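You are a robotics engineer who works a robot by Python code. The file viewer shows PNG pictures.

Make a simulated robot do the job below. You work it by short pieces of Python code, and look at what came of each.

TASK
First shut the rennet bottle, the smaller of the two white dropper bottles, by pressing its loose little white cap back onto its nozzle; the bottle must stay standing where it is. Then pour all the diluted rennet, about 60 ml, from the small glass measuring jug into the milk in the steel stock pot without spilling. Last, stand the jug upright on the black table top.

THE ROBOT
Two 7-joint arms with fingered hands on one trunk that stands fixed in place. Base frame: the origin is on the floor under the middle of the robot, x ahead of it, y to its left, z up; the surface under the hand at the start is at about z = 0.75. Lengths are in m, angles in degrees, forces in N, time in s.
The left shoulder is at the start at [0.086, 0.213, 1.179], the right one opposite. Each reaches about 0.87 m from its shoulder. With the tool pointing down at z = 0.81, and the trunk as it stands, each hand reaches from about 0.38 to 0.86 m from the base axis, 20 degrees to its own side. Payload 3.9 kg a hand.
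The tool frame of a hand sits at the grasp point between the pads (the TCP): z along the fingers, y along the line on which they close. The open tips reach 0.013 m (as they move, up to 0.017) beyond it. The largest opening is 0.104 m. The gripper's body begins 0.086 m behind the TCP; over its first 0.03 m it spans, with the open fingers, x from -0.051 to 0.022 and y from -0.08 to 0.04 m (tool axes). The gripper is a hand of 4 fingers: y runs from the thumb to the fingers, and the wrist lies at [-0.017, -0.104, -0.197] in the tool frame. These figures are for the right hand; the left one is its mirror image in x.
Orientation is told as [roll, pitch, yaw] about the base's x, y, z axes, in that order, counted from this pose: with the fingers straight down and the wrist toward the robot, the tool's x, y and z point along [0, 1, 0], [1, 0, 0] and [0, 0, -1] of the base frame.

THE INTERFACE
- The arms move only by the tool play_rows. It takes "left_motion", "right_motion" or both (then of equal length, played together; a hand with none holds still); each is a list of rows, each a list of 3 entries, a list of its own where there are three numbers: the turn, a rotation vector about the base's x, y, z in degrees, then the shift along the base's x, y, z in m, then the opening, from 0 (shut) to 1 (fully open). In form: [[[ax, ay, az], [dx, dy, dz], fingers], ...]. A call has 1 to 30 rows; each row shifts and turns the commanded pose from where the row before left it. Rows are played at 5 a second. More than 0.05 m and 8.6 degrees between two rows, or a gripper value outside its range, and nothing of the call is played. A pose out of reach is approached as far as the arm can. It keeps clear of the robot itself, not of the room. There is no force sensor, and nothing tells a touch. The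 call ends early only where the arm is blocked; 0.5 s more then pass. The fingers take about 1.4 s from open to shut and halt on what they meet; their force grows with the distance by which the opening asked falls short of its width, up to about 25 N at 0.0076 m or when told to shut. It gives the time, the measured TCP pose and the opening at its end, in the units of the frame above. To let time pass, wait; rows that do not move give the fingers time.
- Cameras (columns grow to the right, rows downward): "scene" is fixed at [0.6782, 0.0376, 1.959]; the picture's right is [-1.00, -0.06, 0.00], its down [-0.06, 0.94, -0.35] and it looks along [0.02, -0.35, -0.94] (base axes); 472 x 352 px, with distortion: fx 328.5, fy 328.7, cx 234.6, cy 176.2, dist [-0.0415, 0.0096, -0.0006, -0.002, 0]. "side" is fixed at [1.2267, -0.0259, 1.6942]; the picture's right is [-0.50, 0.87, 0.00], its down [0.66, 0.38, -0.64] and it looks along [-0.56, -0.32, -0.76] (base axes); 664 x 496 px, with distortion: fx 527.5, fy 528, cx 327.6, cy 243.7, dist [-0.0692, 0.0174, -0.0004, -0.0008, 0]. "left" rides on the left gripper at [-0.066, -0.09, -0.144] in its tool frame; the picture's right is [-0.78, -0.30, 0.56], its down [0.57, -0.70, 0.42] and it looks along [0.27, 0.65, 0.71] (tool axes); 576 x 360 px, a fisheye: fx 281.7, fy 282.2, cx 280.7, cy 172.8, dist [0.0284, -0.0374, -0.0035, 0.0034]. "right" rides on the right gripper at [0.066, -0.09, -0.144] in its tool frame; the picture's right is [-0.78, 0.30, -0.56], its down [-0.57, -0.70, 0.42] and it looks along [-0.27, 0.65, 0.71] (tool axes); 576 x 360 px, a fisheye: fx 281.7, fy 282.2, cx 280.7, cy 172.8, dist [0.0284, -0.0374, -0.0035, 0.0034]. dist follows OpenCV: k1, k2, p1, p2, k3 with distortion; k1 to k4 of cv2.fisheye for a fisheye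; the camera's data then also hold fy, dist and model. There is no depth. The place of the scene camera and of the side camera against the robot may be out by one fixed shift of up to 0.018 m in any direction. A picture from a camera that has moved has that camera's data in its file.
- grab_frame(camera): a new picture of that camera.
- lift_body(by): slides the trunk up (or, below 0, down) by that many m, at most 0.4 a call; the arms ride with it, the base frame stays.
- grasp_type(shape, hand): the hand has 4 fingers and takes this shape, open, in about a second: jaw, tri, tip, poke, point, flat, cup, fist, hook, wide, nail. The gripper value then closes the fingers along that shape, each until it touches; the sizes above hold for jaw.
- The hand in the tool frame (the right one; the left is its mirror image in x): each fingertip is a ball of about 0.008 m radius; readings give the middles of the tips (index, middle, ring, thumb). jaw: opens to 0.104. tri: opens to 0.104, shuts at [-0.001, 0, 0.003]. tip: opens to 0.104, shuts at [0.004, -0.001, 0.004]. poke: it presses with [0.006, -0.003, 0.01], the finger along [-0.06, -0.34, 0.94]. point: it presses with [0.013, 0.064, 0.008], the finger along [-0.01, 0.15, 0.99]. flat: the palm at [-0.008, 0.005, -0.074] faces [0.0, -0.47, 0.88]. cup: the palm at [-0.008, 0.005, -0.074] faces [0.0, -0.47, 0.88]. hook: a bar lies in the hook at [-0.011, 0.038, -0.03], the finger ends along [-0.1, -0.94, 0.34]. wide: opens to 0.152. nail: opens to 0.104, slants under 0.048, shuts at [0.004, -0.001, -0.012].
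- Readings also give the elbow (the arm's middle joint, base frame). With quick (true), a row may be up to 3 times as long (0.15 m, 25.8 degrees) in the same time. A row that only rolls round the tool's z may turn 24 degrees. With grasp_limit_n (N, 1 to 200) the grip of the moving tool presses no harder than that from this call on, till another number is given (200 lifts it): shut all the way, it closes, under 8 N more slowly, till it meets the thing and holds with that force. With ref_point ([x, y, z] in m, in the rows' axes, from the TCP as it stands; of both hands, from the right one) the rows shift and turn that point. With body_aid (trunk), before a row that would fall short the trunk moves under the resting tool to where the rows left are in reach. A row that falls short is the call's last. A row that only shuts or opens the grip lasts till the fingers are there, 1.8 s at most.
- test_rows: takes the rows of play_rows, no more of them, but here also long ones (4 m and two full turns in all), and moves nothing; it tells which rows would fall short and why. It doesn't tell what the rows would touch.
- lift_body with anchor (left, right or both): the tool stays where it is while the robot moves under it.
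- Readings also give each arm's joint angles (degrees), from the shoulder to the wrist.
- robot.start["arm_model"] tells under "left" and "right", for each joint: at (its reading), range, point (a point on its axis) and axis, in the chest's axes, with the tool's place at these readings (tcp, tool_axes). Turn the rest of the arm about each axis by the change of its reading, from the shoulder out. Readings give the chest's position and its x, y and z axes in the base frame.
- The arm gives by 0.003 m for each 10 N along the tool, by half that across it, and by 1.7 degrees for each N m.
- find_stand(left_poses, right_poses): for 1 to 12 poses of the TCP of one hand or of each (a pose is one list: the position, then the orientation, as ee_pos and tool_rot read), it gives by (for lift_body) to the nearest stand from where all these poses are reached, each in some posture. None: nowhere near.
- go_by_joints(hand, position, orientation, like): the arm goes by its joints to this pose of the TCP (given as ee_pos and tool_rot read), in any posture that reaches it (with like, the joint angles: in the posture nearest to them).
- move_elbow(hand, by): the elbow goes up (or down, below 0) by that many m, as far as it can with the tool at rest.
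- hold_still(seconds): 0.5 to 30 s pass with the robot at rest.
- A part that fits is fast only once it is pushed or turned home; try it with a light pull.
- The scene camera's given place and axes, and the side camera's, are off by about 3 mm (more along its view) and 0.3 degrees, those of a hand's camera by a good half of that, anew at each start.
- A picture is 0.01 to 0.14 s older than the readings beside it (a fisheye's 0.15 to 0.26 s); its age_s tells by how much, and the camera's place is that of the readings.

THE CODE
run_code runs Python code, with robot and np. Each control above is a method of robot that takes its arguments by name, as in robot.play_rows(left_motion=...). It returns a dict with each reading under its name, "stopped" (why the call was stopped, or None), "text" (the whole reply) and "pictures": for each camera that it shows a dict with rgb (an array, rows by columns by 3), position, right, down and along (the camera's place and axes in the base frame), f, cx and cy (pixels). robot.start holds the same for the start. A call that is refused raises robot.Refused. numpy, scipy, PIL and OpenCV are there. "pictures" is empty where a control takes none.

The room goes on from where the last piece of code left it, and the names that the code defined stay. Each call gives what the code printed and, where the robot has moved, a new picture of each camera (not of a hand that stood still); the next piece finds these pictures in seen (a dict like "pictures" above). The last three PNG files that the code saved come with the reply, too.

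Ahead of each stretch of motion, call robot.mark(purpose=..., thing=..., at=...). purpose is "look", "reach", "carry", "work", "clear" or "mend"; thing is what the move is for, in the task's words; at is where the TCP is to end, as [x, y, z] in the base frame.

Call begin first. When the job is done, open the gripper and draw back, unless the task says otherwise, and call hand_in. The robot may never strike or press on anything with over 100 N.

Request:
begin()

```text
The code runs in /workdir/runs/start0.
clock: 0.0
left_ee_pos: [0.562, -0.1027, 1.3559]
left_tool_rot: [0.1, 0.1, 0.0]
left_width: 0.1035
left_shape: jaw
left_fingertips: [[-0.0117, 0.0591, 0.0032], [0.0111, 0.0594, 0.0039], [0.035, 0.06, 0.0006], [-0.0004, -0.0603, 0.0003]]
left_joint angles: [129.9, 22.5, -63.3, 34.7, -99.4, 99.8, -140.0]
left_elbow: [0.2988, 0.1557, 1.3666]
right_ee_pos: [0.4248, -0.4329, 1.2953]
right_tool_rot: [-0.1, 0.0, 0.1]
right_width: 0.1039
right_shape: jaw
right_fingertips: [[0.0117, 0.0595, 0.0031], [-0.011, 0.0606, 0.0036], [-0.0349, 0.0587, -0.0006], [-0.0008, -0.0599, 0.0009]]
right_joint angles: [27.9, 94.1, 30.2, 105.9, 96.5, -109.1, 25.3]
right_elbow: [0.1273, -0.505, 1.202]
trunk travel left (down, up): [-0.6, 0.34]
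chest position: [0.0002, 0.0006, 1.1469]
chest axes: [[1.0, 0.0004, -0.0002], [-0.0004, 1.0, 0.0002], [0.0002, -0.0002, 1.0]]
at 0 s; pictures: scene, right, left, side
```

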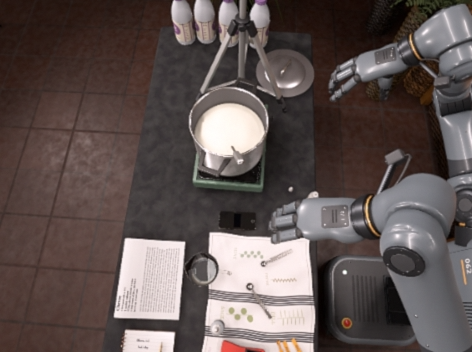

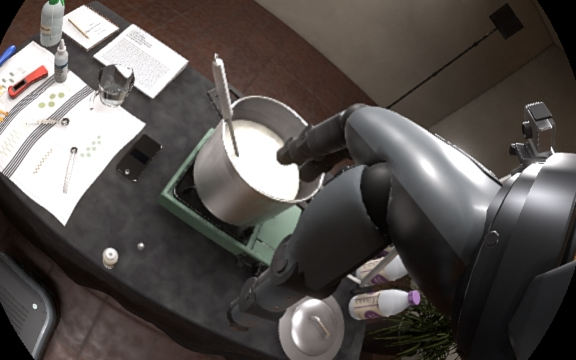

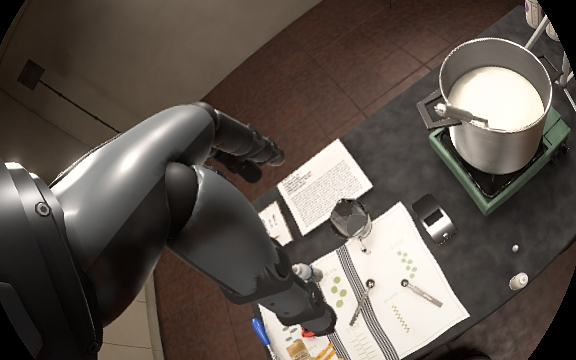

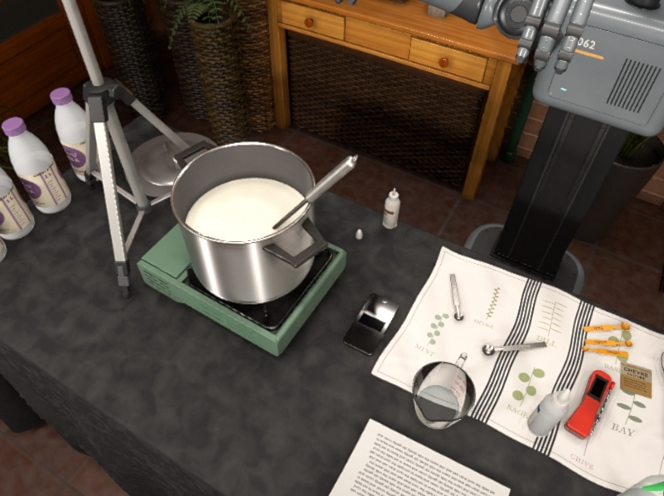

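```python
import numpy as np, cv2, json
from PIL import Image
S=robot.start
print(S.keys())
for k,p in S['pictures'].items():
    print(k,{a:(b if a!='rgb' else b.shape) for a,b in p.items()})
print(S['arm_model'])
print(S['text'])
def crop(p,box,sc,name):
    im=Image.fromarray(p['rgb']).crop(box)
    im=im.resize((int(im.width*sc),int(im.height*sc)),Image.BICUBIC); im.save(name)
P=S['pictures']
crop(P['side'],(330,160,430,260),9,'a.png')
crop(P['side'],(380,320,600,460),5,'b.png')
crop(P['scene'],(150,60,350,352),4,'c.png')
```

```text
dict_keys(['stopped', 'text', 'clock', 'left_ee_pos', 'left_tool_rot', 'left_width', 'left_shape', 'left_fingertips', 'left_joint angles', 'left_elbow', 'right_ee_pos', 'right_tool_rot', 'right_width', 'right_shape', 'right_fingertips', 'right_joint angles', 'right_elbow', 'trunk travel left (down, up)', 'chest position', 'chest axes', 'pictures', 'arm_model'])
scene {'position': array([0.6782, 0.0376, 1.959 ]), 'right': array([-0.9979, -0.0645,  0.    ]), 'down': array([-0.0604,  0.9353, -0.3487]), 'along': array([ 0.0225, -0.3479, -0.9372]), 'f': 328.5, 'cx': 234.6, 'cy': 176.2, 'fy': 328.7, 'dist': array([-0.0415,  0.0096, -0.0006, -0.002 ,  0.    ]), 'model': 'radial', 'age_s': 0.109, 'rgb': (352, 472, 3)}
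right {'position': array([ 0.3359, -0.3659,  1.4388]), 'right': array([ 0.2987, -0.7748,  0.5571]), 'down': array([-0.6997, -0.5748, -0.4242]), 'along': array([ 0.6489, -0.2631, -0.7139]), 'f': 281.7, 'cx': 280.7, 'cy': 172.8, 'fy': 282.2, 'dist': array([ 0.0284, -0.0374, -0.0035,  0.0034]), 'model': 'fisheye', 'age_s': 0.17, 'rgb': (360, 576, 3)}
left {'position': array([ 0.4724, -0.1683,  1.5007]), 'right': array([-0.2959, -0.7756, -0.5576]), 'down': array([-0.702 ,  0.5725, -0.4236]), 'along': array([ 0.6477,  0.2661, -0.714 ]), 'f': 281.7, 'cx': 280.7, 'cy': 172.8, 'fy': 282.2, 'dist': array([ 0.0284, -0.0374, -0.0035,  0.0034]), 'model': 'fisheye', 'age_s': 0.185, 'rgb': (360, 576, 3)}
side {'position': array([ 1.2267, -0.0259,  1.6942]), 'right': array([-0.5011,  0.8654,  0.    ]), 'down': array([ 0.6616,  0.3831, -0.6446]), 'along': array([-0.5579, -0.323 , -0.7645]), 'f': 527.5, 'cx': 327.6, 'cy': 243.7, 'fy': 528.0, 'dist': array([-0.0692,  0.0174, -0.0004, -0.0008,  0.    ]), 'model': 'radial', 'age_s': 0.082, 'rgb': (496, 664, 3)}
{'left': {'at': [129.87, 22.5, -63.27, 34.75, -99.38, 99.84, -139.95], 'range': [[-66.0, 170.0], [-23.0, 147.0], [-147.0, 147.0], [2.0, 144.0], [-164.0, 164.0], [-115.0, 115.0], [-172.0, 172.0]], 'point': [[0.0698, 0.1538, 0.0001], [0.0856, 0.2133, 0.0322], [0.1519, 0.2046, 0.0875], [0.2998, 0.1555, 0.22], [0.3728, 0.1084, 0.2924], [0.457, -0.0856, 0.4055], [0.4901, -0.0856, 0.3616]], 'axis': [[0.0, -0.9554, -0.2953], [-0.6412, -0.2267, 0.7331], [-0.7641, 0.1002, -0.6373], [0.6046, -0.2332, -0.7616], [-0.4996, 0.6336, -0.5907], [0.5135, 0.7658, 0.3871], [-0.602, -0.0001, 0.7985]], 'slides': [False, False, False, False, False, False, False], 'tcp': [0.5615, -0.1024, 0.209], 'tool_axes': [[-0.0004, 1.0, -0.0003], [1.0, 0.0004, 0.0002],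 [0.0002, -0.0003, -1.0]]}, 'right': {'at': [27.87, 94.11, 30.24, 105.88, 96.54, -109.1, 25.3], 'range': [[-66.0, 170.0], [-23.0, 147.0], [-147.0, 147.0], [2.0, 144.0], [-164.0, 164.0], [-115.0, 115.0], [-172.0, 172.0]], 'point': [[0.0698, -0.1533, 0.0001], [0.0794, -0.2221, 0.0024], [0.0886, -0.308, 0.0108], [0.1259, -0.5042, 0.0553], [0.1862, -0.4873, 0.1494], [0.3196, -0.4492, 0.345], [0.3527, -0.4492, 0.3011]], 'axis': [[0.0, -0.9553, 0.2957], [-0.8839, -0.1382, -0.4467], [0.1058, -0.9897, 0.097], [-0.8387, -0.0364, 0.5434], [0.4849, 0.4043, 0.7755], [0.3419, -0.9038, 0.2575], [0.602, 0.0003, -0.7985]], 'slides': [False, False, False, False, False, False, False], 'tcp': [0.4241, -0.4324, 0.1485], 'tool_axes': [[-0.0007, 1.0, -0.0002], [1.0, 0.0007, 0.0003], [0.0003, -0.0002, -1.0]]}}
clock: 0.0
left_ee_pos: [0.562, -0.1027, 1.3559]
left_tool_rot: [0.1, 0.1, 0.0]
left_width: 0.1035
left_shape: jaw
left_fingertips: [[-0.0117, 0.0591, 0.0032], [0.0111, 0.0594, 0.0039], [0.035, 0.06, 0.0006], [-0.0004, -0.0603, 0.0003]]
left_joint angles: [129.9, 22.5, -63.3, 34.7, -99.4, 99.8, -140.0]
left_elbow: [0.2988, 0.1557, 1.3666]
right_ee_pos: [0.4248, -0.4329, 1.2953]
right_tool_rot: [-0.1, 0.0, 0.1]
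right_width: 0.1039
right_shape: jaw
right_fingertips: [[0.0117, 0.0595, 0.0031], [-0.011, 0.0606, 0.0036], [-0.0349, 0.0587, -0.0006], [-0.0008, -0.0599, 0.0009]]
right_joint angles: [27.9, 94.1, 30.2, 105.9, 96.5, -109.1, 25.3]
right_elbow: [0.1273, -0.505, 1.202]
trunk travel left (down, up): [-0.6, 0.34]
chest position: [0.0002, 0.0006, 1.1469]
chest axes: [[1.0, 0.0004, -0.0002], [-0.0004, 1.0, 0.0002], [0.0002, -0.0002, 1.0]]
at 0 s; pictures: a.png, b.png, c.png
```

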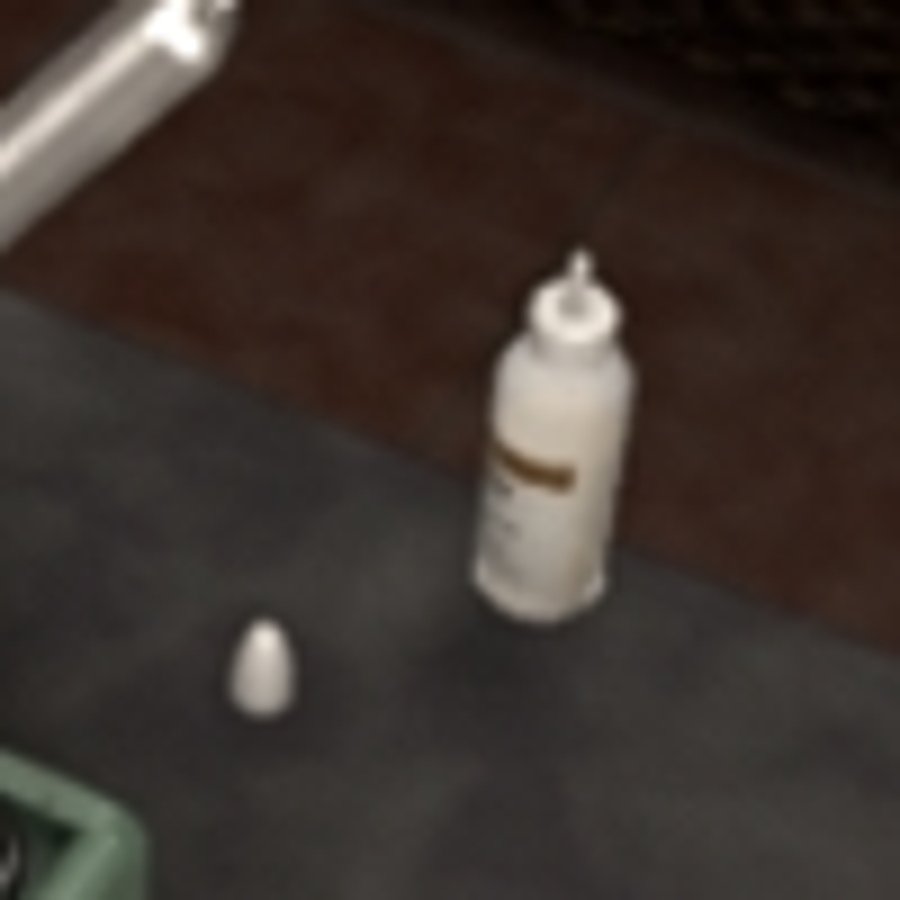

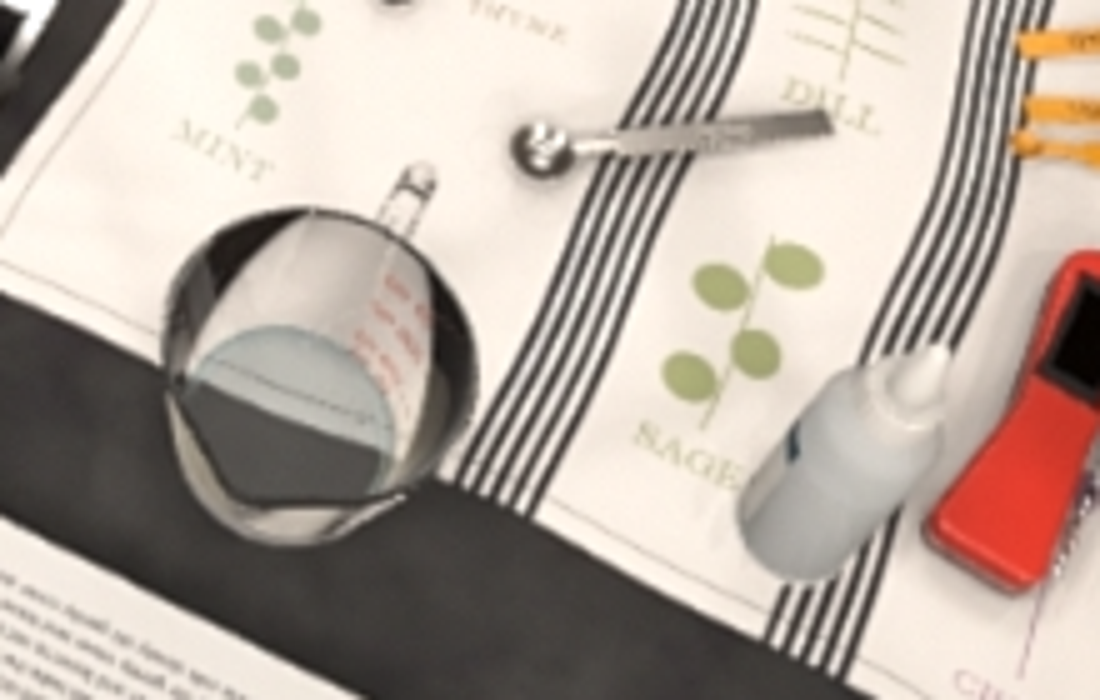

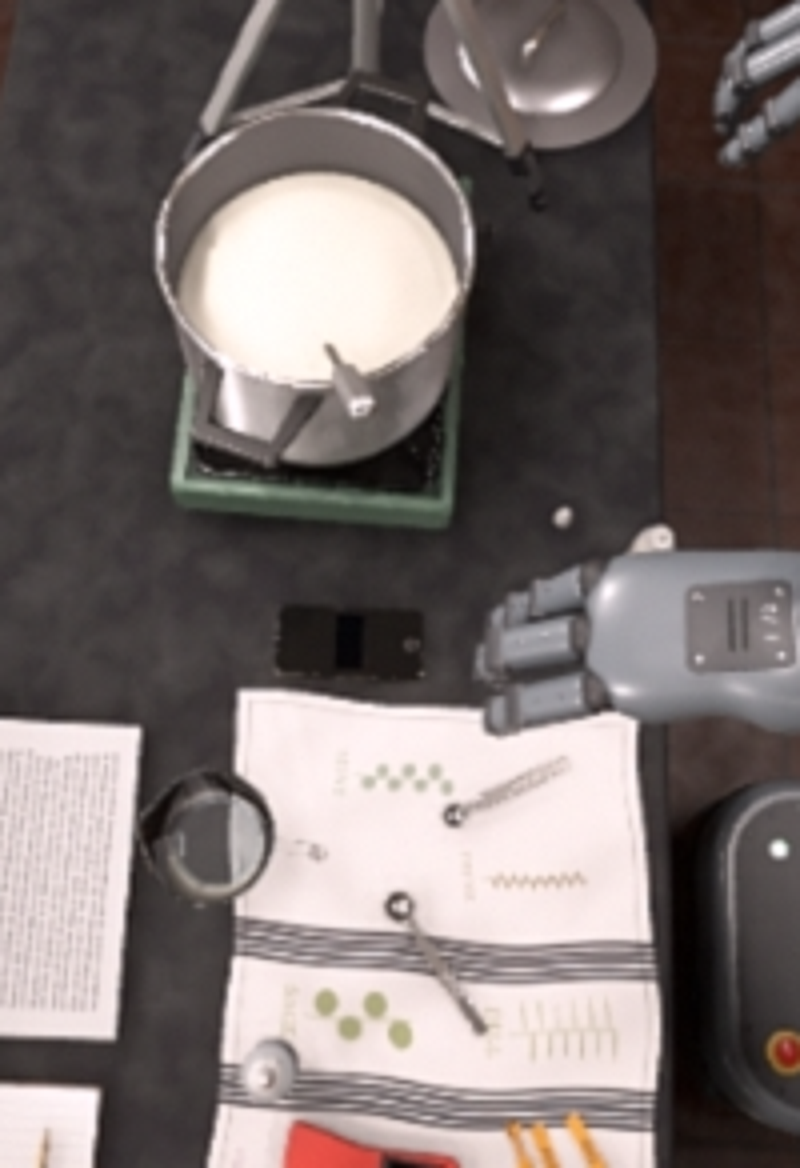

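```python
from scipy.spatial.transform import Rotation as Rot
from scipy.optimize import least_squares
def axes(p): return np.array([p['right'],p['down'],p['along']],float)
def Km(p): return np.array([[p['f'],0,p['cx']],[0,p['fy'],p['cy']],[0,0,1.]])
def ray(p,uv):
    a=np.array([[uv]],float)
    if p['model']=='fisheye': n=cv2.fisheye.undistortPoints(a,Km(p),np.array(p['dist'],float))[0,0]
    else: n=cv2.undistortPoints(a,Km(p),np.array(p['dist'],float))[0,0]
    d=axes(p).T@np.array([n[0],n[1],1]); return np.array(p['position'],float),d/np.linalg.norm(d)
def proj(p,X):
    X=np.atleast_2d(np.array(X,float)); c=(X-p['position'])@axes(p).T
    if p['model']=='fisheye':
        r=np.hypot(c[:,0],c[:,1]); th=np.arctan2(r,c[:,2]); k=p['dist']
        td=th*(1+k[0]*th**2+k[1]*th**4+k[2]*th**6+k[3]*th**8)
        u=np.stack([p['f']*td*c[:,0]/r+p['cx'],p['fy']*td*c[:,1]/r+p['cy']],1)
    else:
        u=cv2.projectPoints(c.reshape(-1,1,3),np.zeros(3),np.zeros(3),Km(p),np.array(p['dist'],float))[0].reshape(-1,2)
    return u if len(u)>1 else u[0]
def onz(p,uv,z):
    o,d=ray(p,uv); return o+d*(z-o[2])/d[2]
def tri(*obs):
    A=np.zeros((3,3));b=np.zeros(3);rs=[]
    for p,uv in obs:
        o,d=ray(p,uv);M=np.eye(3)-np.outer(d,d);A+=M;b+=M@o;rs.append((o,M))
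    X=np.linalg.solve(A,b); return X,[round(float(np.linalg.norm(M@(X-o))),4) for o,M in rs]
def zoom(p,c,half,sc,name=None,pts=None,grid=10,gain=1.0):
    if np.isscalar(half): half=(half,half)
    x0=int(c[0]-half[0]);y0=int(c[1]-half[1]);w=2*half[0];h=2*half[1]
    im=np.array(Image.fromarray(p['rgb']).crop((x0,y0,x0+w,y0+h)).resize((w*sc,h*sc),Image.BICUBIC))
    if gain!=1.0: im=(255*(im/255.)**(1/gain)).astype(np.uint8)
    im=np.ascontiguousarray(im)
    f=lambda u,v:(int(round((u-x0+.5)*sc-.5)),int(round((v-y0+.5)*sc-.5)))
    if grid:
        for u in range((x0//grid+1)*grid,x0+w,grid):
            a=f(u,y0)[0]; cv2.line(im,(a,0),(a,8),(255,255,0),1); cv2.putText(im,str(u),(a-12,20),0,0.38,(255,255,0),1)
        for v in range((y0//grid+1)*grid,y0+h,grid):
            a=f(x0,v)[1]; cv2.line(im,(0,a),(8,a),(255,255,0),1); cv2.putText(im,str(v),(10,a+4),0,0.38,(255,255,0),1)
    if pts is not None:
        for i,q in enumerate(pts):
            col=[(255,0,0),(0,255,0),(0,160,255),(255,0,255)][i%4]
            for u,v in np.atleast_2d(q): cv2.circle(im,f(u,v),2,col,-1)
    if name: Image.fromarray(im).save(name)
    return im
def save(name,*ims):
    h=max(i.shape[0] for i in ims)
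    Image.fromarray(np.hstack([np.pad(i,((0,h-i.shape[0]),(0,4),(0,0))) for i in ims])).save(name)
save('a.png',zoom(P['left'],(517,265),30,10),zoom(P['right'],(122,250),30,10))
save('b.png',zoom(P['left'],(352,225),40,8),zoom(P['right'],(112,88),40,8))
save('c.png',zoom(P['scene'],(206,270),35,9),zoom(P['side'],(446,390),45,7))
```

```text
at 0 s; pictures: a.png, b.png, c.png
```

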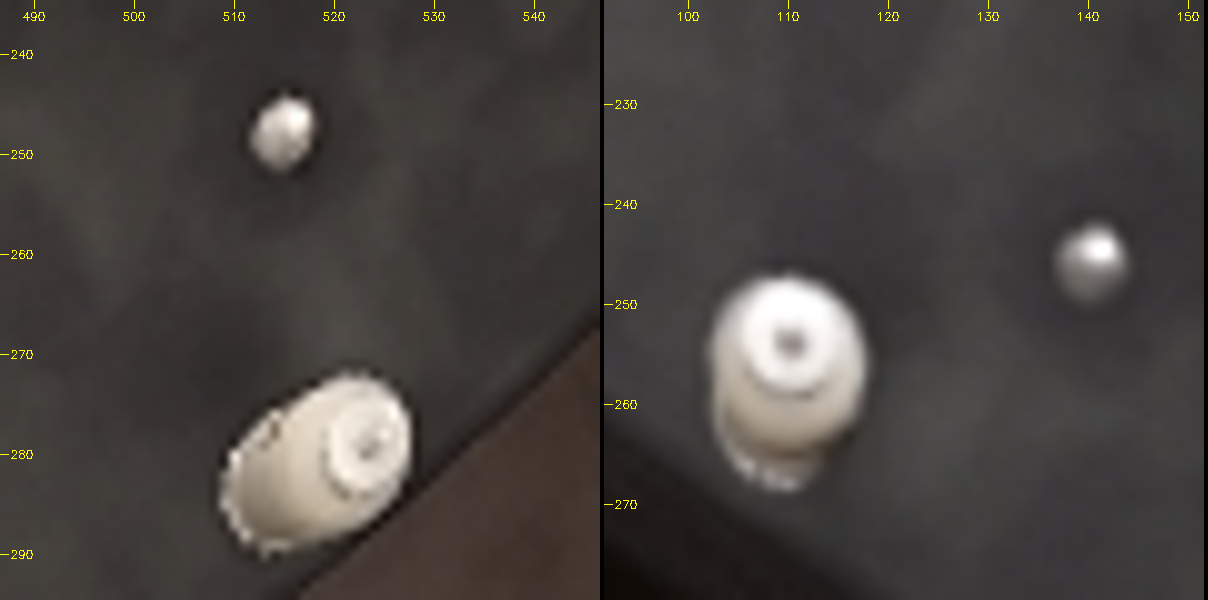

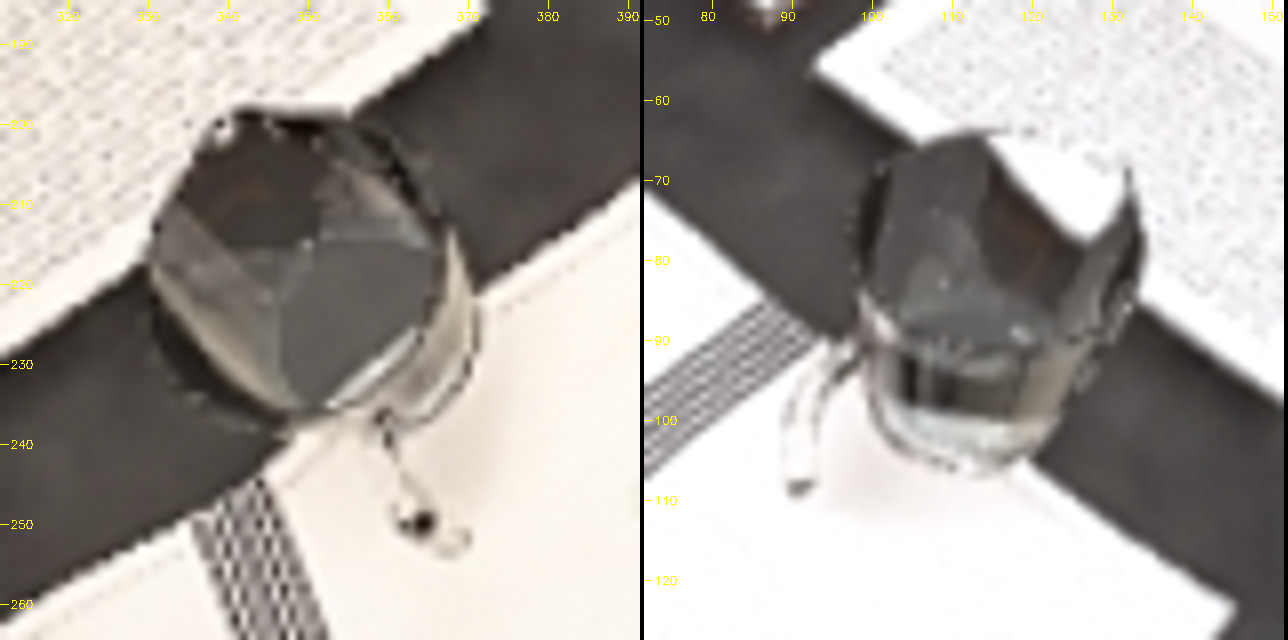

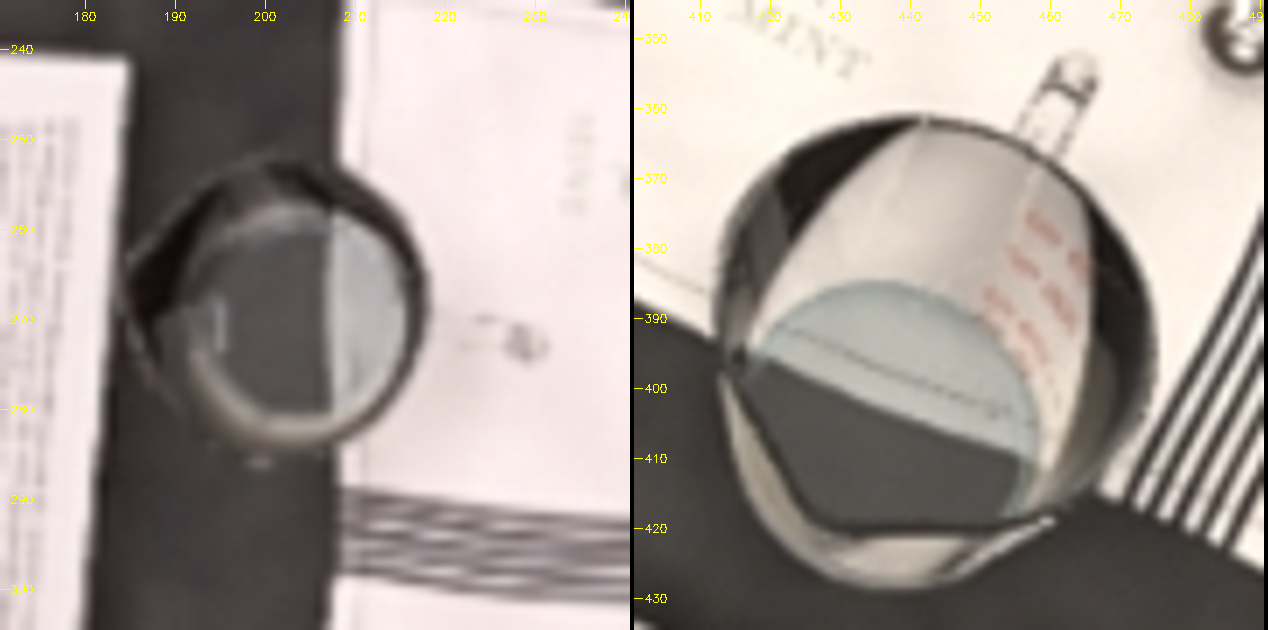

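```python
save('a.png',zoom(P['left'],(400,235),(130,110),5))
save('b.png',zoom(P['right'],(110,120),(110,115),5))
save('c.png',zoom(P['scene'],(220,255),(110,95),5))
```

```text
at 0 s; pictures: a.png, b.png, c.png
```

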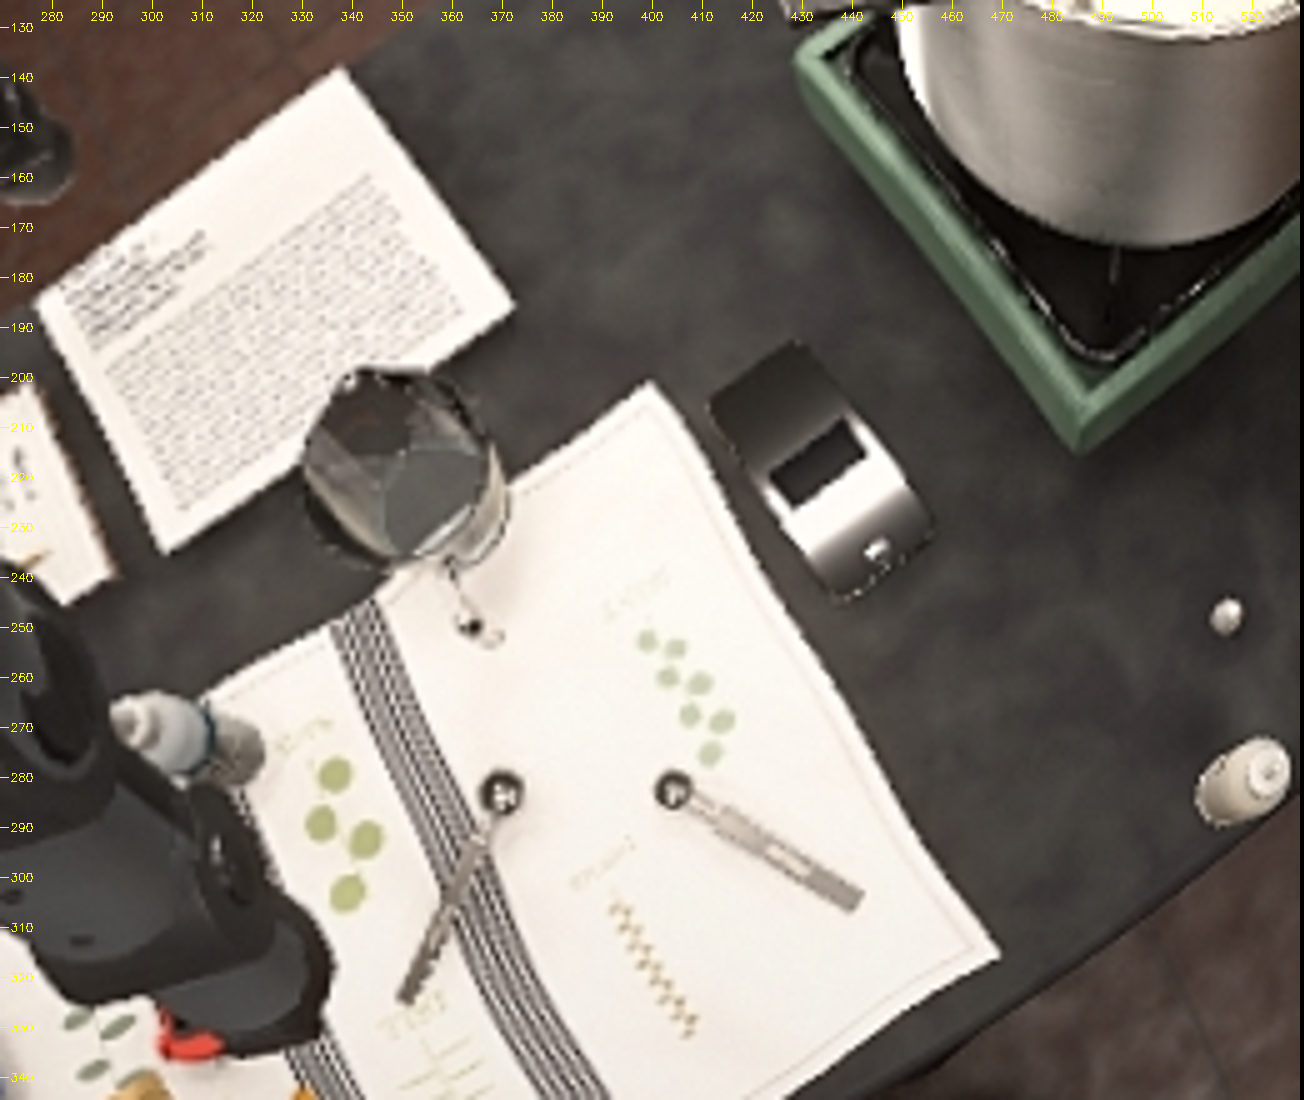

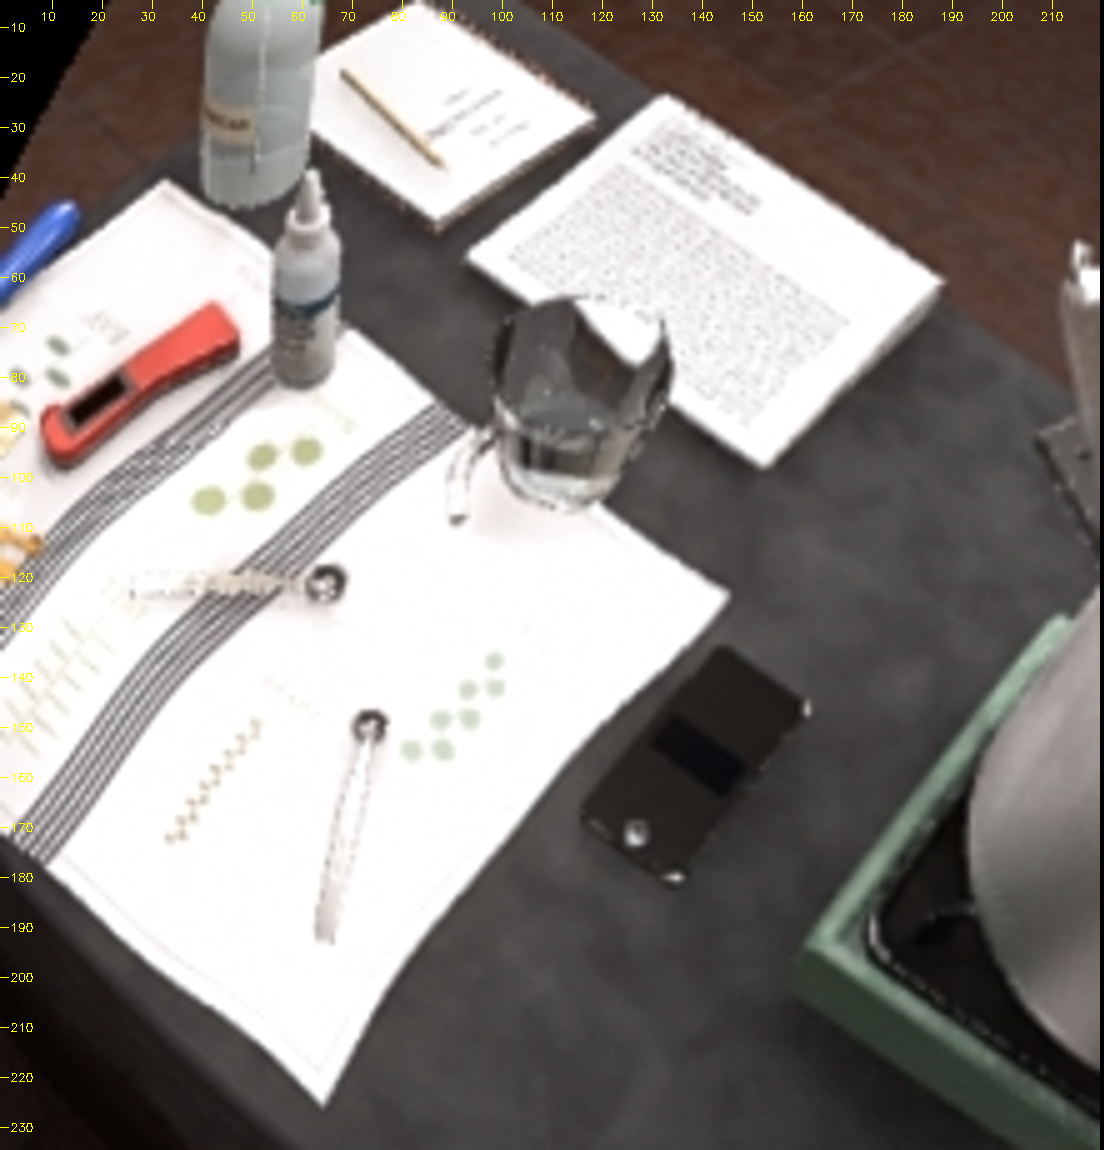

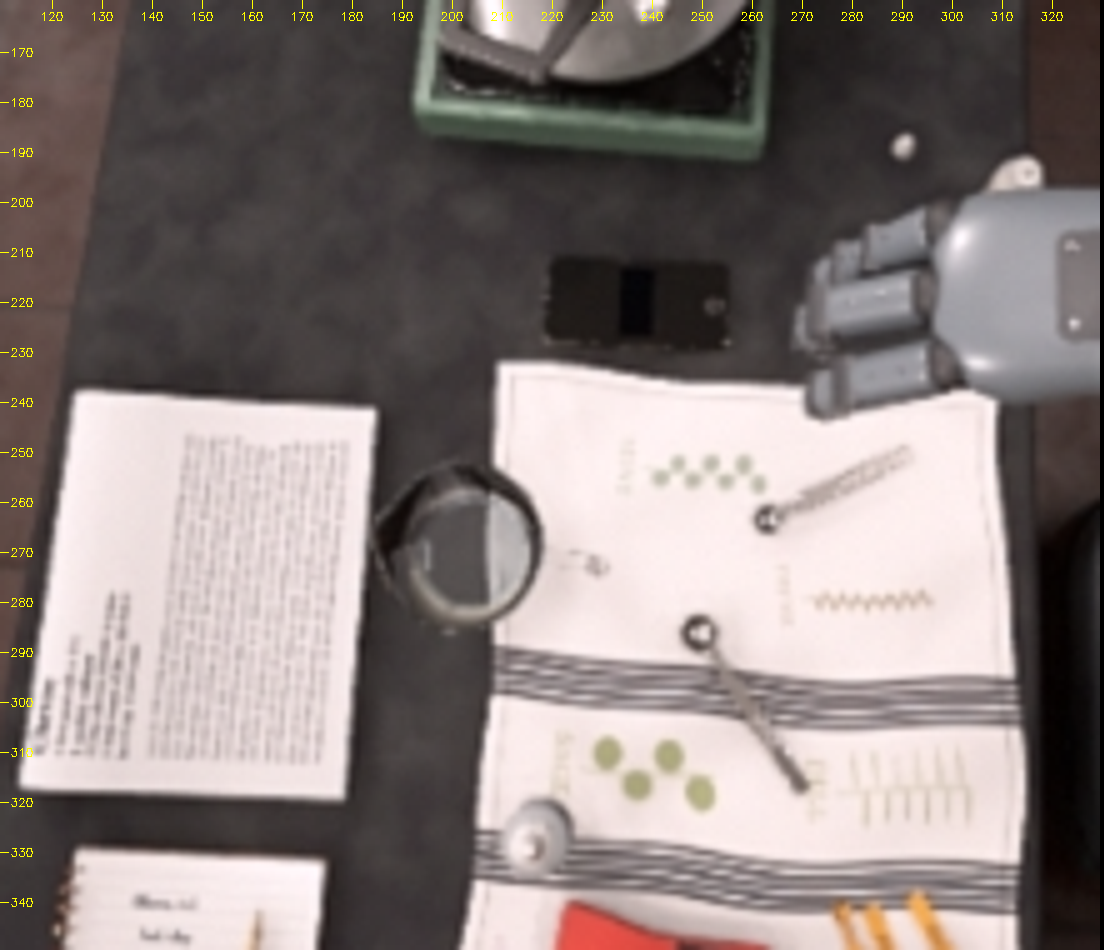

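```python
save('a.png',zoom(P['side'],(465,345),(130,110),5))
save('b.png',zoom(P['side'],(250,240),(125,125),4),zoom(P['scene'],(230,135),(55,62),8))
save('c.png',zoom(P['left'],(490,110),(85,110),4),zoom(P['right'],(250,150),(95,110),4))
```

```text
at 0 s; pictures: a.png, b.png, c.png
```

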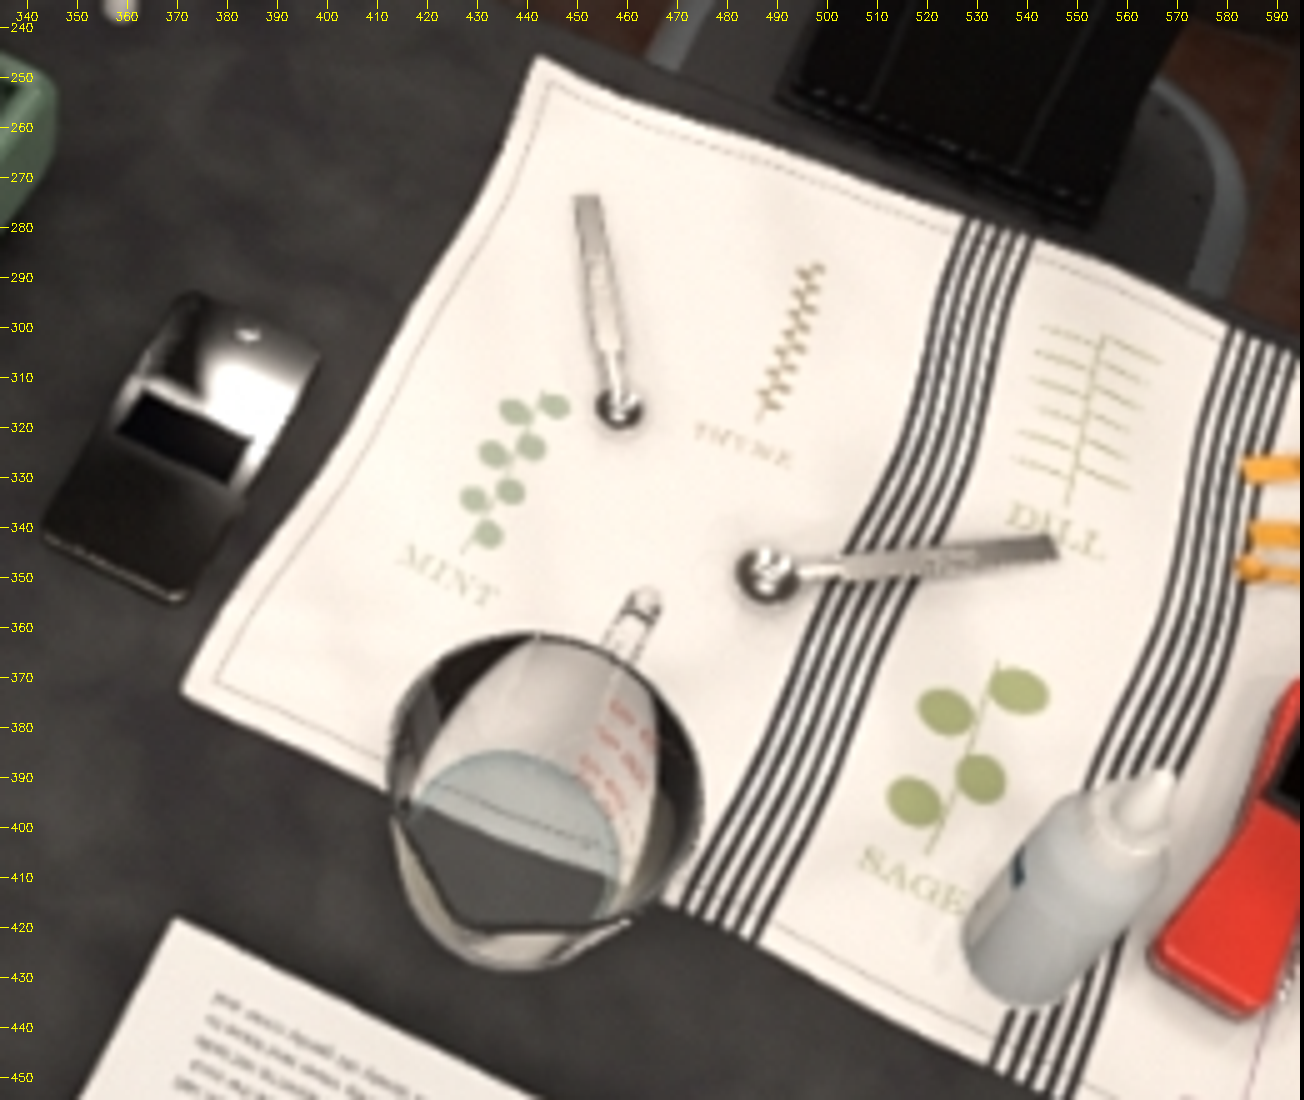

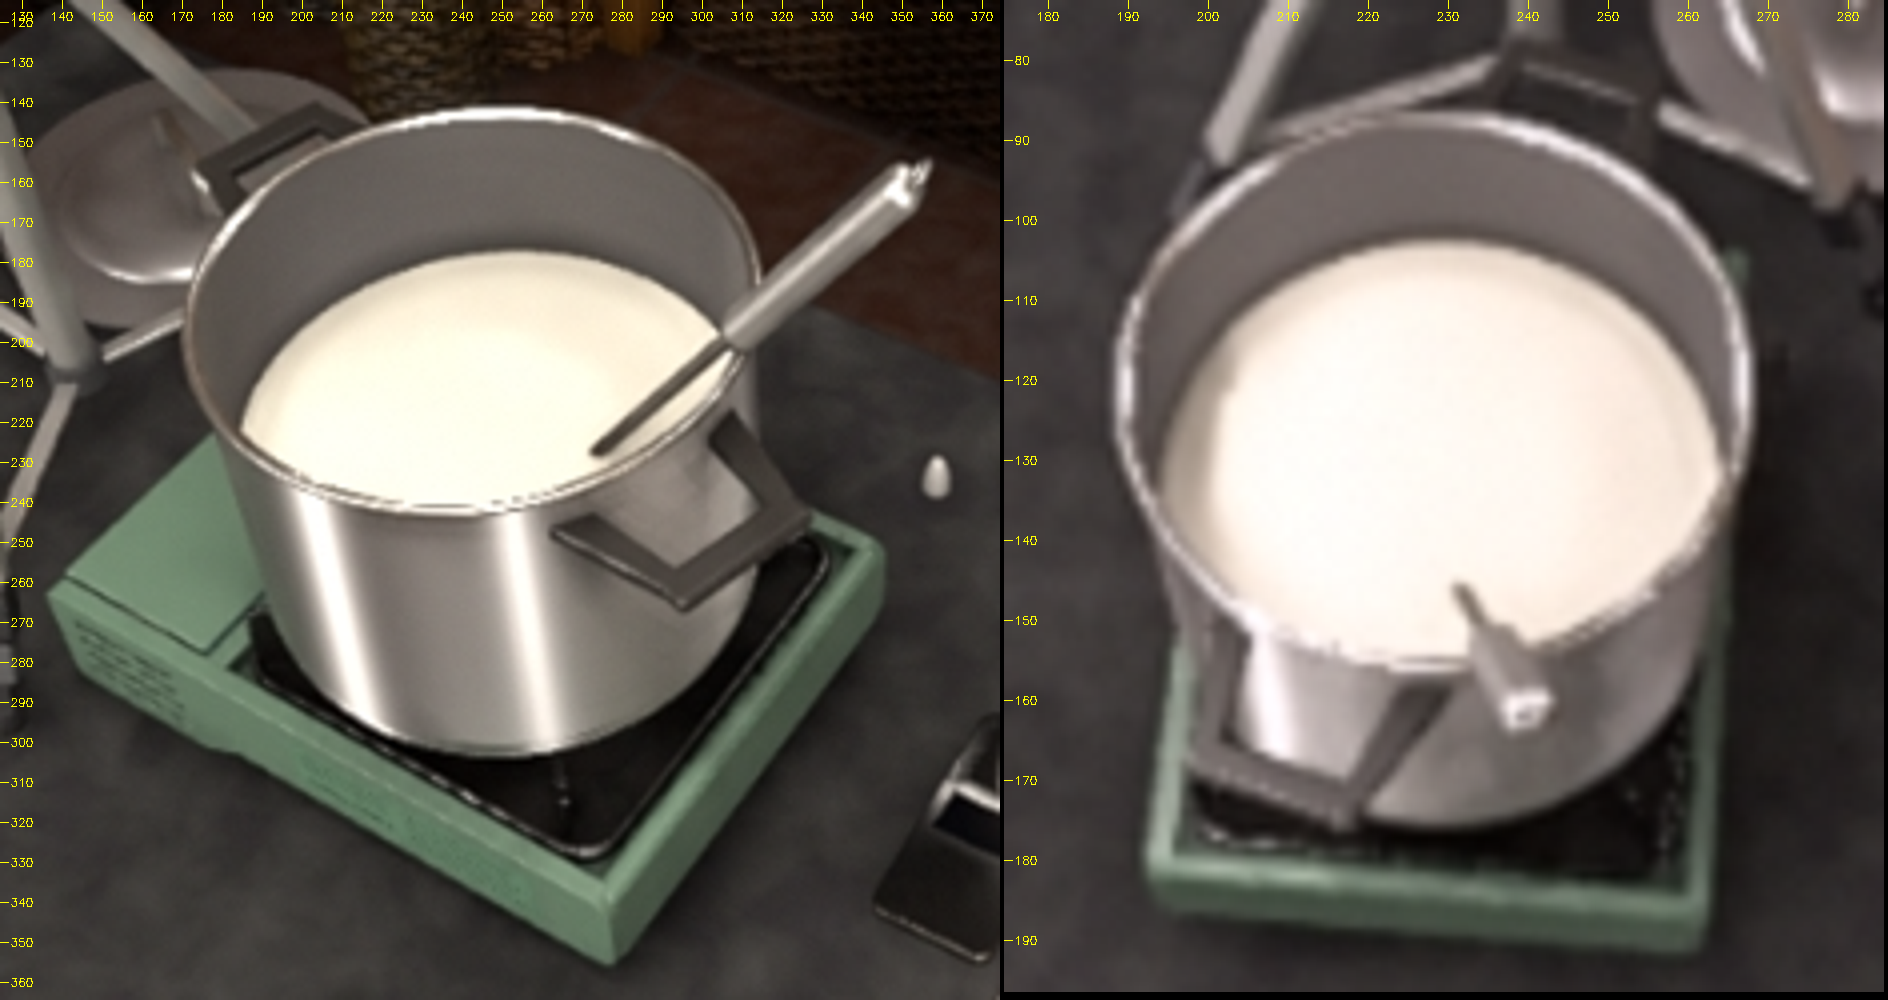

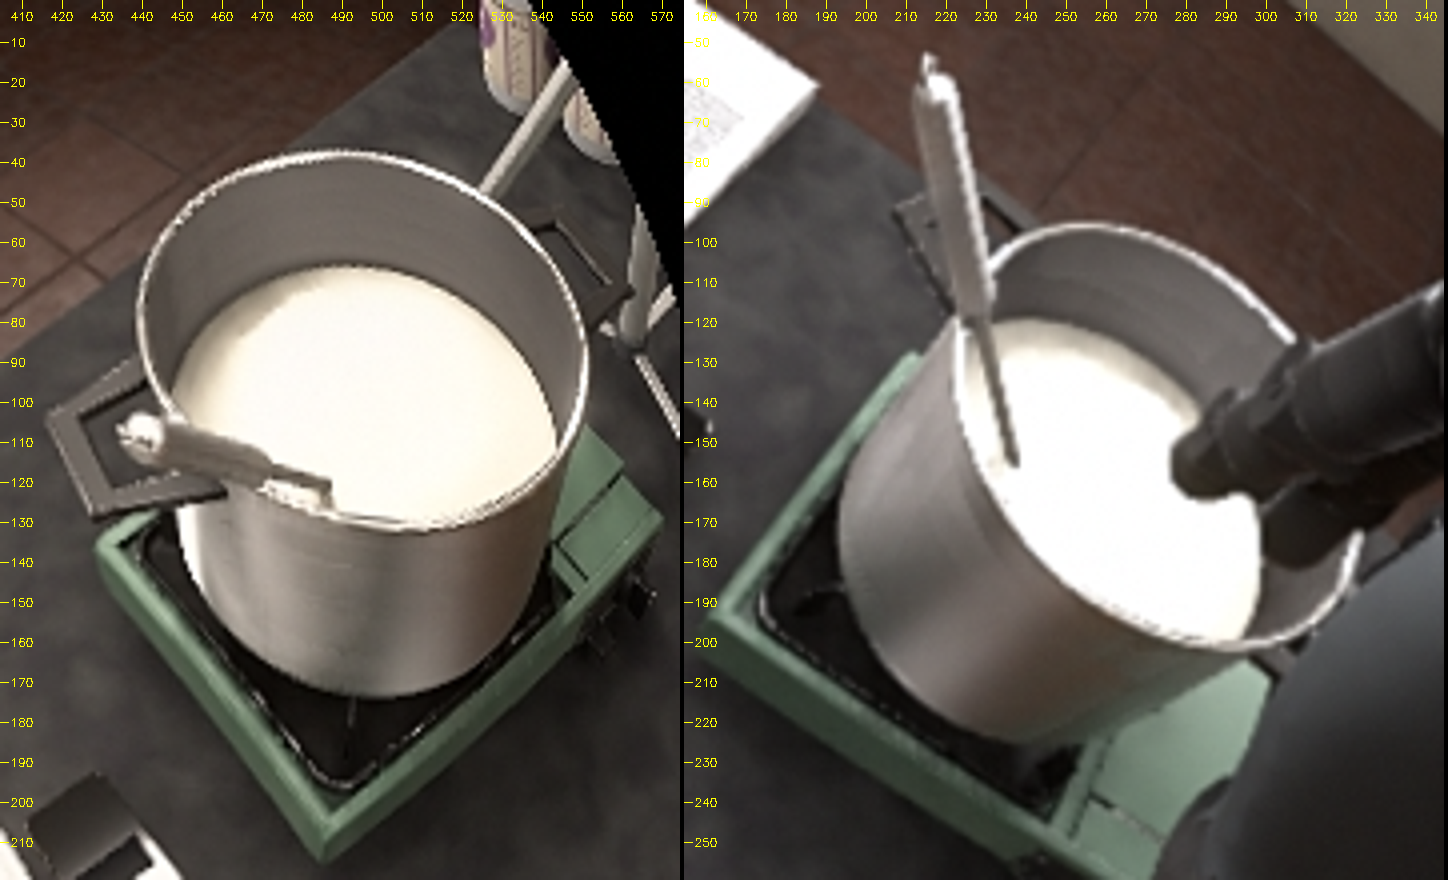

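```python
org={'left':(270,125),'right':(0,5),'scene':(110,160),'side':(335,235)}
def uz(c,XY,sc=5,o=None):
    o=o or org[c]; return (o[0]+(XY[0]+.5)/sc-.5,o[1]+(XY[1]+.5)/sc-.5)
LM={'s1':dict(left=(335,775),right=(306,451),scene=(607,753),side=(913,801)),
's2':dict(left=(321,823),right=(262,457),scene=(637,786),side=(980,779)),
's3':dict(left=(366,840),right=(258,496),scene=(669,756),side=(944,712)),
's4':dict(left=(347,893),right=(209,500),scene=(700,793),side=(1019,691)),
'm1':dict(left=(647,640),right=(494,661),scene=(660,478),side=(488,534)),
'm7':dict(left=(710,754),right=(411,750),scene=(759,484),side=(554,405)),
'm6':dict(left=(722,721),right=(443,750),scene=(744,464),side=(515,411)),
'tA':dict(left=(651,379),right=(731,596),scene=(497,361),side=(180,692)),
'tB':dict(left=(1002,956),right=(324,1108),side=(538,55)),
'p1':dict(left=(516,306),right=(766,469),scene=(377,408),side=(175,917)),
'p2':dict(left=(340,66),right=(945,282),scene=(75,390)),
'p3':dict(left=(166,555),right=(466,257),scene=(346,801)),
'p4':dict(left=(35,304),right=(665,93),scene=(19,788))}
LM={k:{c:uz(c,v) for c,v in d.items()} for k,d in LM.items()}
LM['cap']=dict(left=(514.9,247.8),right=(140.3,245.8),scene=(290.2,188.7),side=(358.7,234.1))
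LM['collar']=dict(left=(523.2,279.0),right=(110.2,253.8),scene=(314.6,194.3),side=(393.5,194.2))
LM['milkpt']=dict(left=(486.8,121.2),right=(237.2,155.5),scene=(231.3,145.8),side=(273.3,227.8))
LM['ttop']=dict(left=(436,107.5),right=(215.8,55),scene=(239.6,161.5),side=(355.5,157))
for k,d in LM.items():
    X,e=tri(*[(P[c],d[c]) for c in ('left','right')]); 
    s=''
    if 'scene' in d and 'side' in d:
        Y,e2=tri(*[(P[c],d[c]) for c in ('scene','side')]); s=f'{Y.round(4)} {e2} diff {(Y-X).round(4)}'
    print(k,X.round(4),e,s)
def adj(p,w,t):
    q=dict(p);R=Rot.from_rotvec(w).as_matrix()
    for a in ('right','down','along'): q[a]=R@p[a]
    q['position']=p['position']+t; return q
cams=['left','right','scene','side'];keys=list(LM)
X0=np.array([tri(*[(P[c],uv) for c,uv in LM[k].items()])[0] for k in keys])
def unpack(x):
    sh=x[24:27];C={}
    for i,c in enumerate(cams): C[c]=adj(P[c],x[6*i:6*i+3],x[6*i+3:6*i+6]+(sh if i>1 else 0))
    return C,x[27:].reshape(-1,3)
flat=[i for i,k in enumerate(keys) if k[0] in 'smp' and len(k)==2]
def res(x):
    C,X=unpack(x);r=[]
    for k,Xk in zip(keys,X):
        for c,uv in LM[k].items(): r+=list((proj(C[c],Xk)-uv)/(0.3 if len(k)==2 else 0.6))
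    for i,c in enumerate(cams):
        r+=list(x[6*i:6*i+3]/np.radians(0.12 if i<2 else 0.2)); r+=list(x[6*i+3:6*i+6]/(0.0012 if i<2 else 0.003))
    r+=list(x[24:27]/0.01)
    r+=list((X[flat,2]-X[flat,2].mean())/0.002)
    return np.array(r)
sol=least_squares(res,np.r_[np.zeros(27),X0.ravel()],x_scale=0.001)
C,X=unpack(sol.x);print(np.sqrt(np.mean(sol.fun**2)));print(sol.x[:24].reshape(4,6).round(4),sol.x[24:27])
for k,x in zip(keys,X): print(k,x.round(4))
```

```text
s1 [0.6972 0.0797 0.7561] [0.0011, 0.0011] [0.6874 0.0777 0.7582] [0.001, 0.001] diff [-0.0098 -0.002   0.0021]
s2 [0.6767 0.0995 0.7536] [0.0012, 0.0012] [0.6656 0.0975 0.7575] [0.0009, 0.0009] diff [-0.011  -0.002   0.0039]
s3 [0.655  0.078  0.7565] [0.0006, 0.0006] [0.6451 0.077  0.7572] [0.0009, 0.0009] diff [-0.0099 -0.0009  0.0007]
s4 [0.633  0.1006 0.7556] [0.0007, 0.0007] [0.6229 0.0996 0.7589] [0.0004, 0.0004] diff [-0.0101 -0.001   0.0034]
m1 [ 0.6706 -0.1086  0.761 ] [0.0013, 0.0013] [ 0.6623 -0.1086  0.7605] [0.0008, 0.0008] diff [-0.0083  0.     -0.0005]
m7 [ 0.6002 -0.1088  0.762 ] [0.0007, 0.0007] [ 0.5912 -0.1088  0.7595] [0.0007, 0.0007] diff [-0.009   0.     -0.0025]
m6 [ 0.6117 -0.1221  0.7617] [0.0008, 0.0008] [ 0.6026 -0.1219  0.7603] [0.0005, 0.0005] diff [-0.0091  0.0002 -0.0014]
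tA [ 0.7934 -0.1842  0.7646] [0.0015, 0.0015] [ 0.7864 -0.1846  0.7621] [0.0006, 0.0006] diff [-0.007  -0.0004 -0.0025]
tB [ 0.4292 -0.1887  0.7622] [0.0006, 0.0006] 
p1 [ 0.8799 -0.1431  0.7675] [0.0011, 0.0011] [ 0.8692 -0.1441  0.7679] [0.0009, 0.0009] diff [-0.0106 -0.001   0.0004]
p2 [ 1.0841 -0.1356  0.7957] [0.0025, 0.0025] 
p3 [0.8732 0.1206 0.7627] [0.001, 0.001] 
p4 [1.0711 0.1263 0.7985] [0.0025, 0.0025] 
cap [ 0.4995 -0.3653  0.7742] [0.0002, 0.0002] [ 0.4919 -0.367   0.7713] [0.0008, 0.0008] diff [-0.0076 -0.0018 -0.0029]
collar [ 0.4282 -0.3225  0.8615] [0.0003, 0.0003] [ 0.4204 -0.321   0.8626] [0.001, 0.001] diff [-0.0078  0.0015  0.0012]
milkpt [ 0.7217 -0.4305  0.978 ] [0.0015, 0.0015] [ 0.7196 -0.4339  0.9761] [0.0003, 0.0003] diff [-0.0021 -0.0034 -0.0019]
ttop [ 0.6911 -0.2921  1.1766] [0.0018, 0.0018] [ 0.6866 -0.2914  1.1814] [0.0006, 0.0006] diff [-0.0045  0.0007  0.0049]
1.2087838312873744
[[-0.0003  0.0049  0.0008 -0.0005 -0.0003 -0.0019]
 [ 0.0014  0.0066 -0.0051  0.0006  0.0003  0.002 ]
 [-0.0015 -0.006   0.0066 -0.0016  0.0003  0.0008]
 [ 0.0032  0.0022  0.005   0.0014 -0.0004 -0.0012]] [-0.00260221 -0.0013326  -0.0044487 ]
s1 [0.69   0.0742 0.7658]
s2 [0.6689 0.0934 0.7655]
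s3 [0.6487 0.0733 0.7656]
s4 [0.6263 0.0955 0.7663]
m1 [ 0.6654 -0.1101  0.766 ]
m7 [ 0.5958 -0.1102  0.7666]
m6 [ 0.6069 -0.1234  0.7668]
tA [ 0.7885 -0.1849  0.7659]
tB [ 0.4255 -0.1888  0.7682]
p1 [ 0.871  -0.1445  0.7726]
p2 [ 1.0913 -0.1365  0.7792]
p3 [0.8637 0.1161 0.7692]
p4 [1.0792 0.1291 0.7813]
cap [ 0.4964 -0.3661  0.7741]
collar [ 0.4252 -0.3222  0.8644]
milkpt [ 0.7215 -0.4331  0.9737]
ttop [ 0.6879 -0.2927  1.1775]
at 0 s; pictures: none, as the robot has not moved
```

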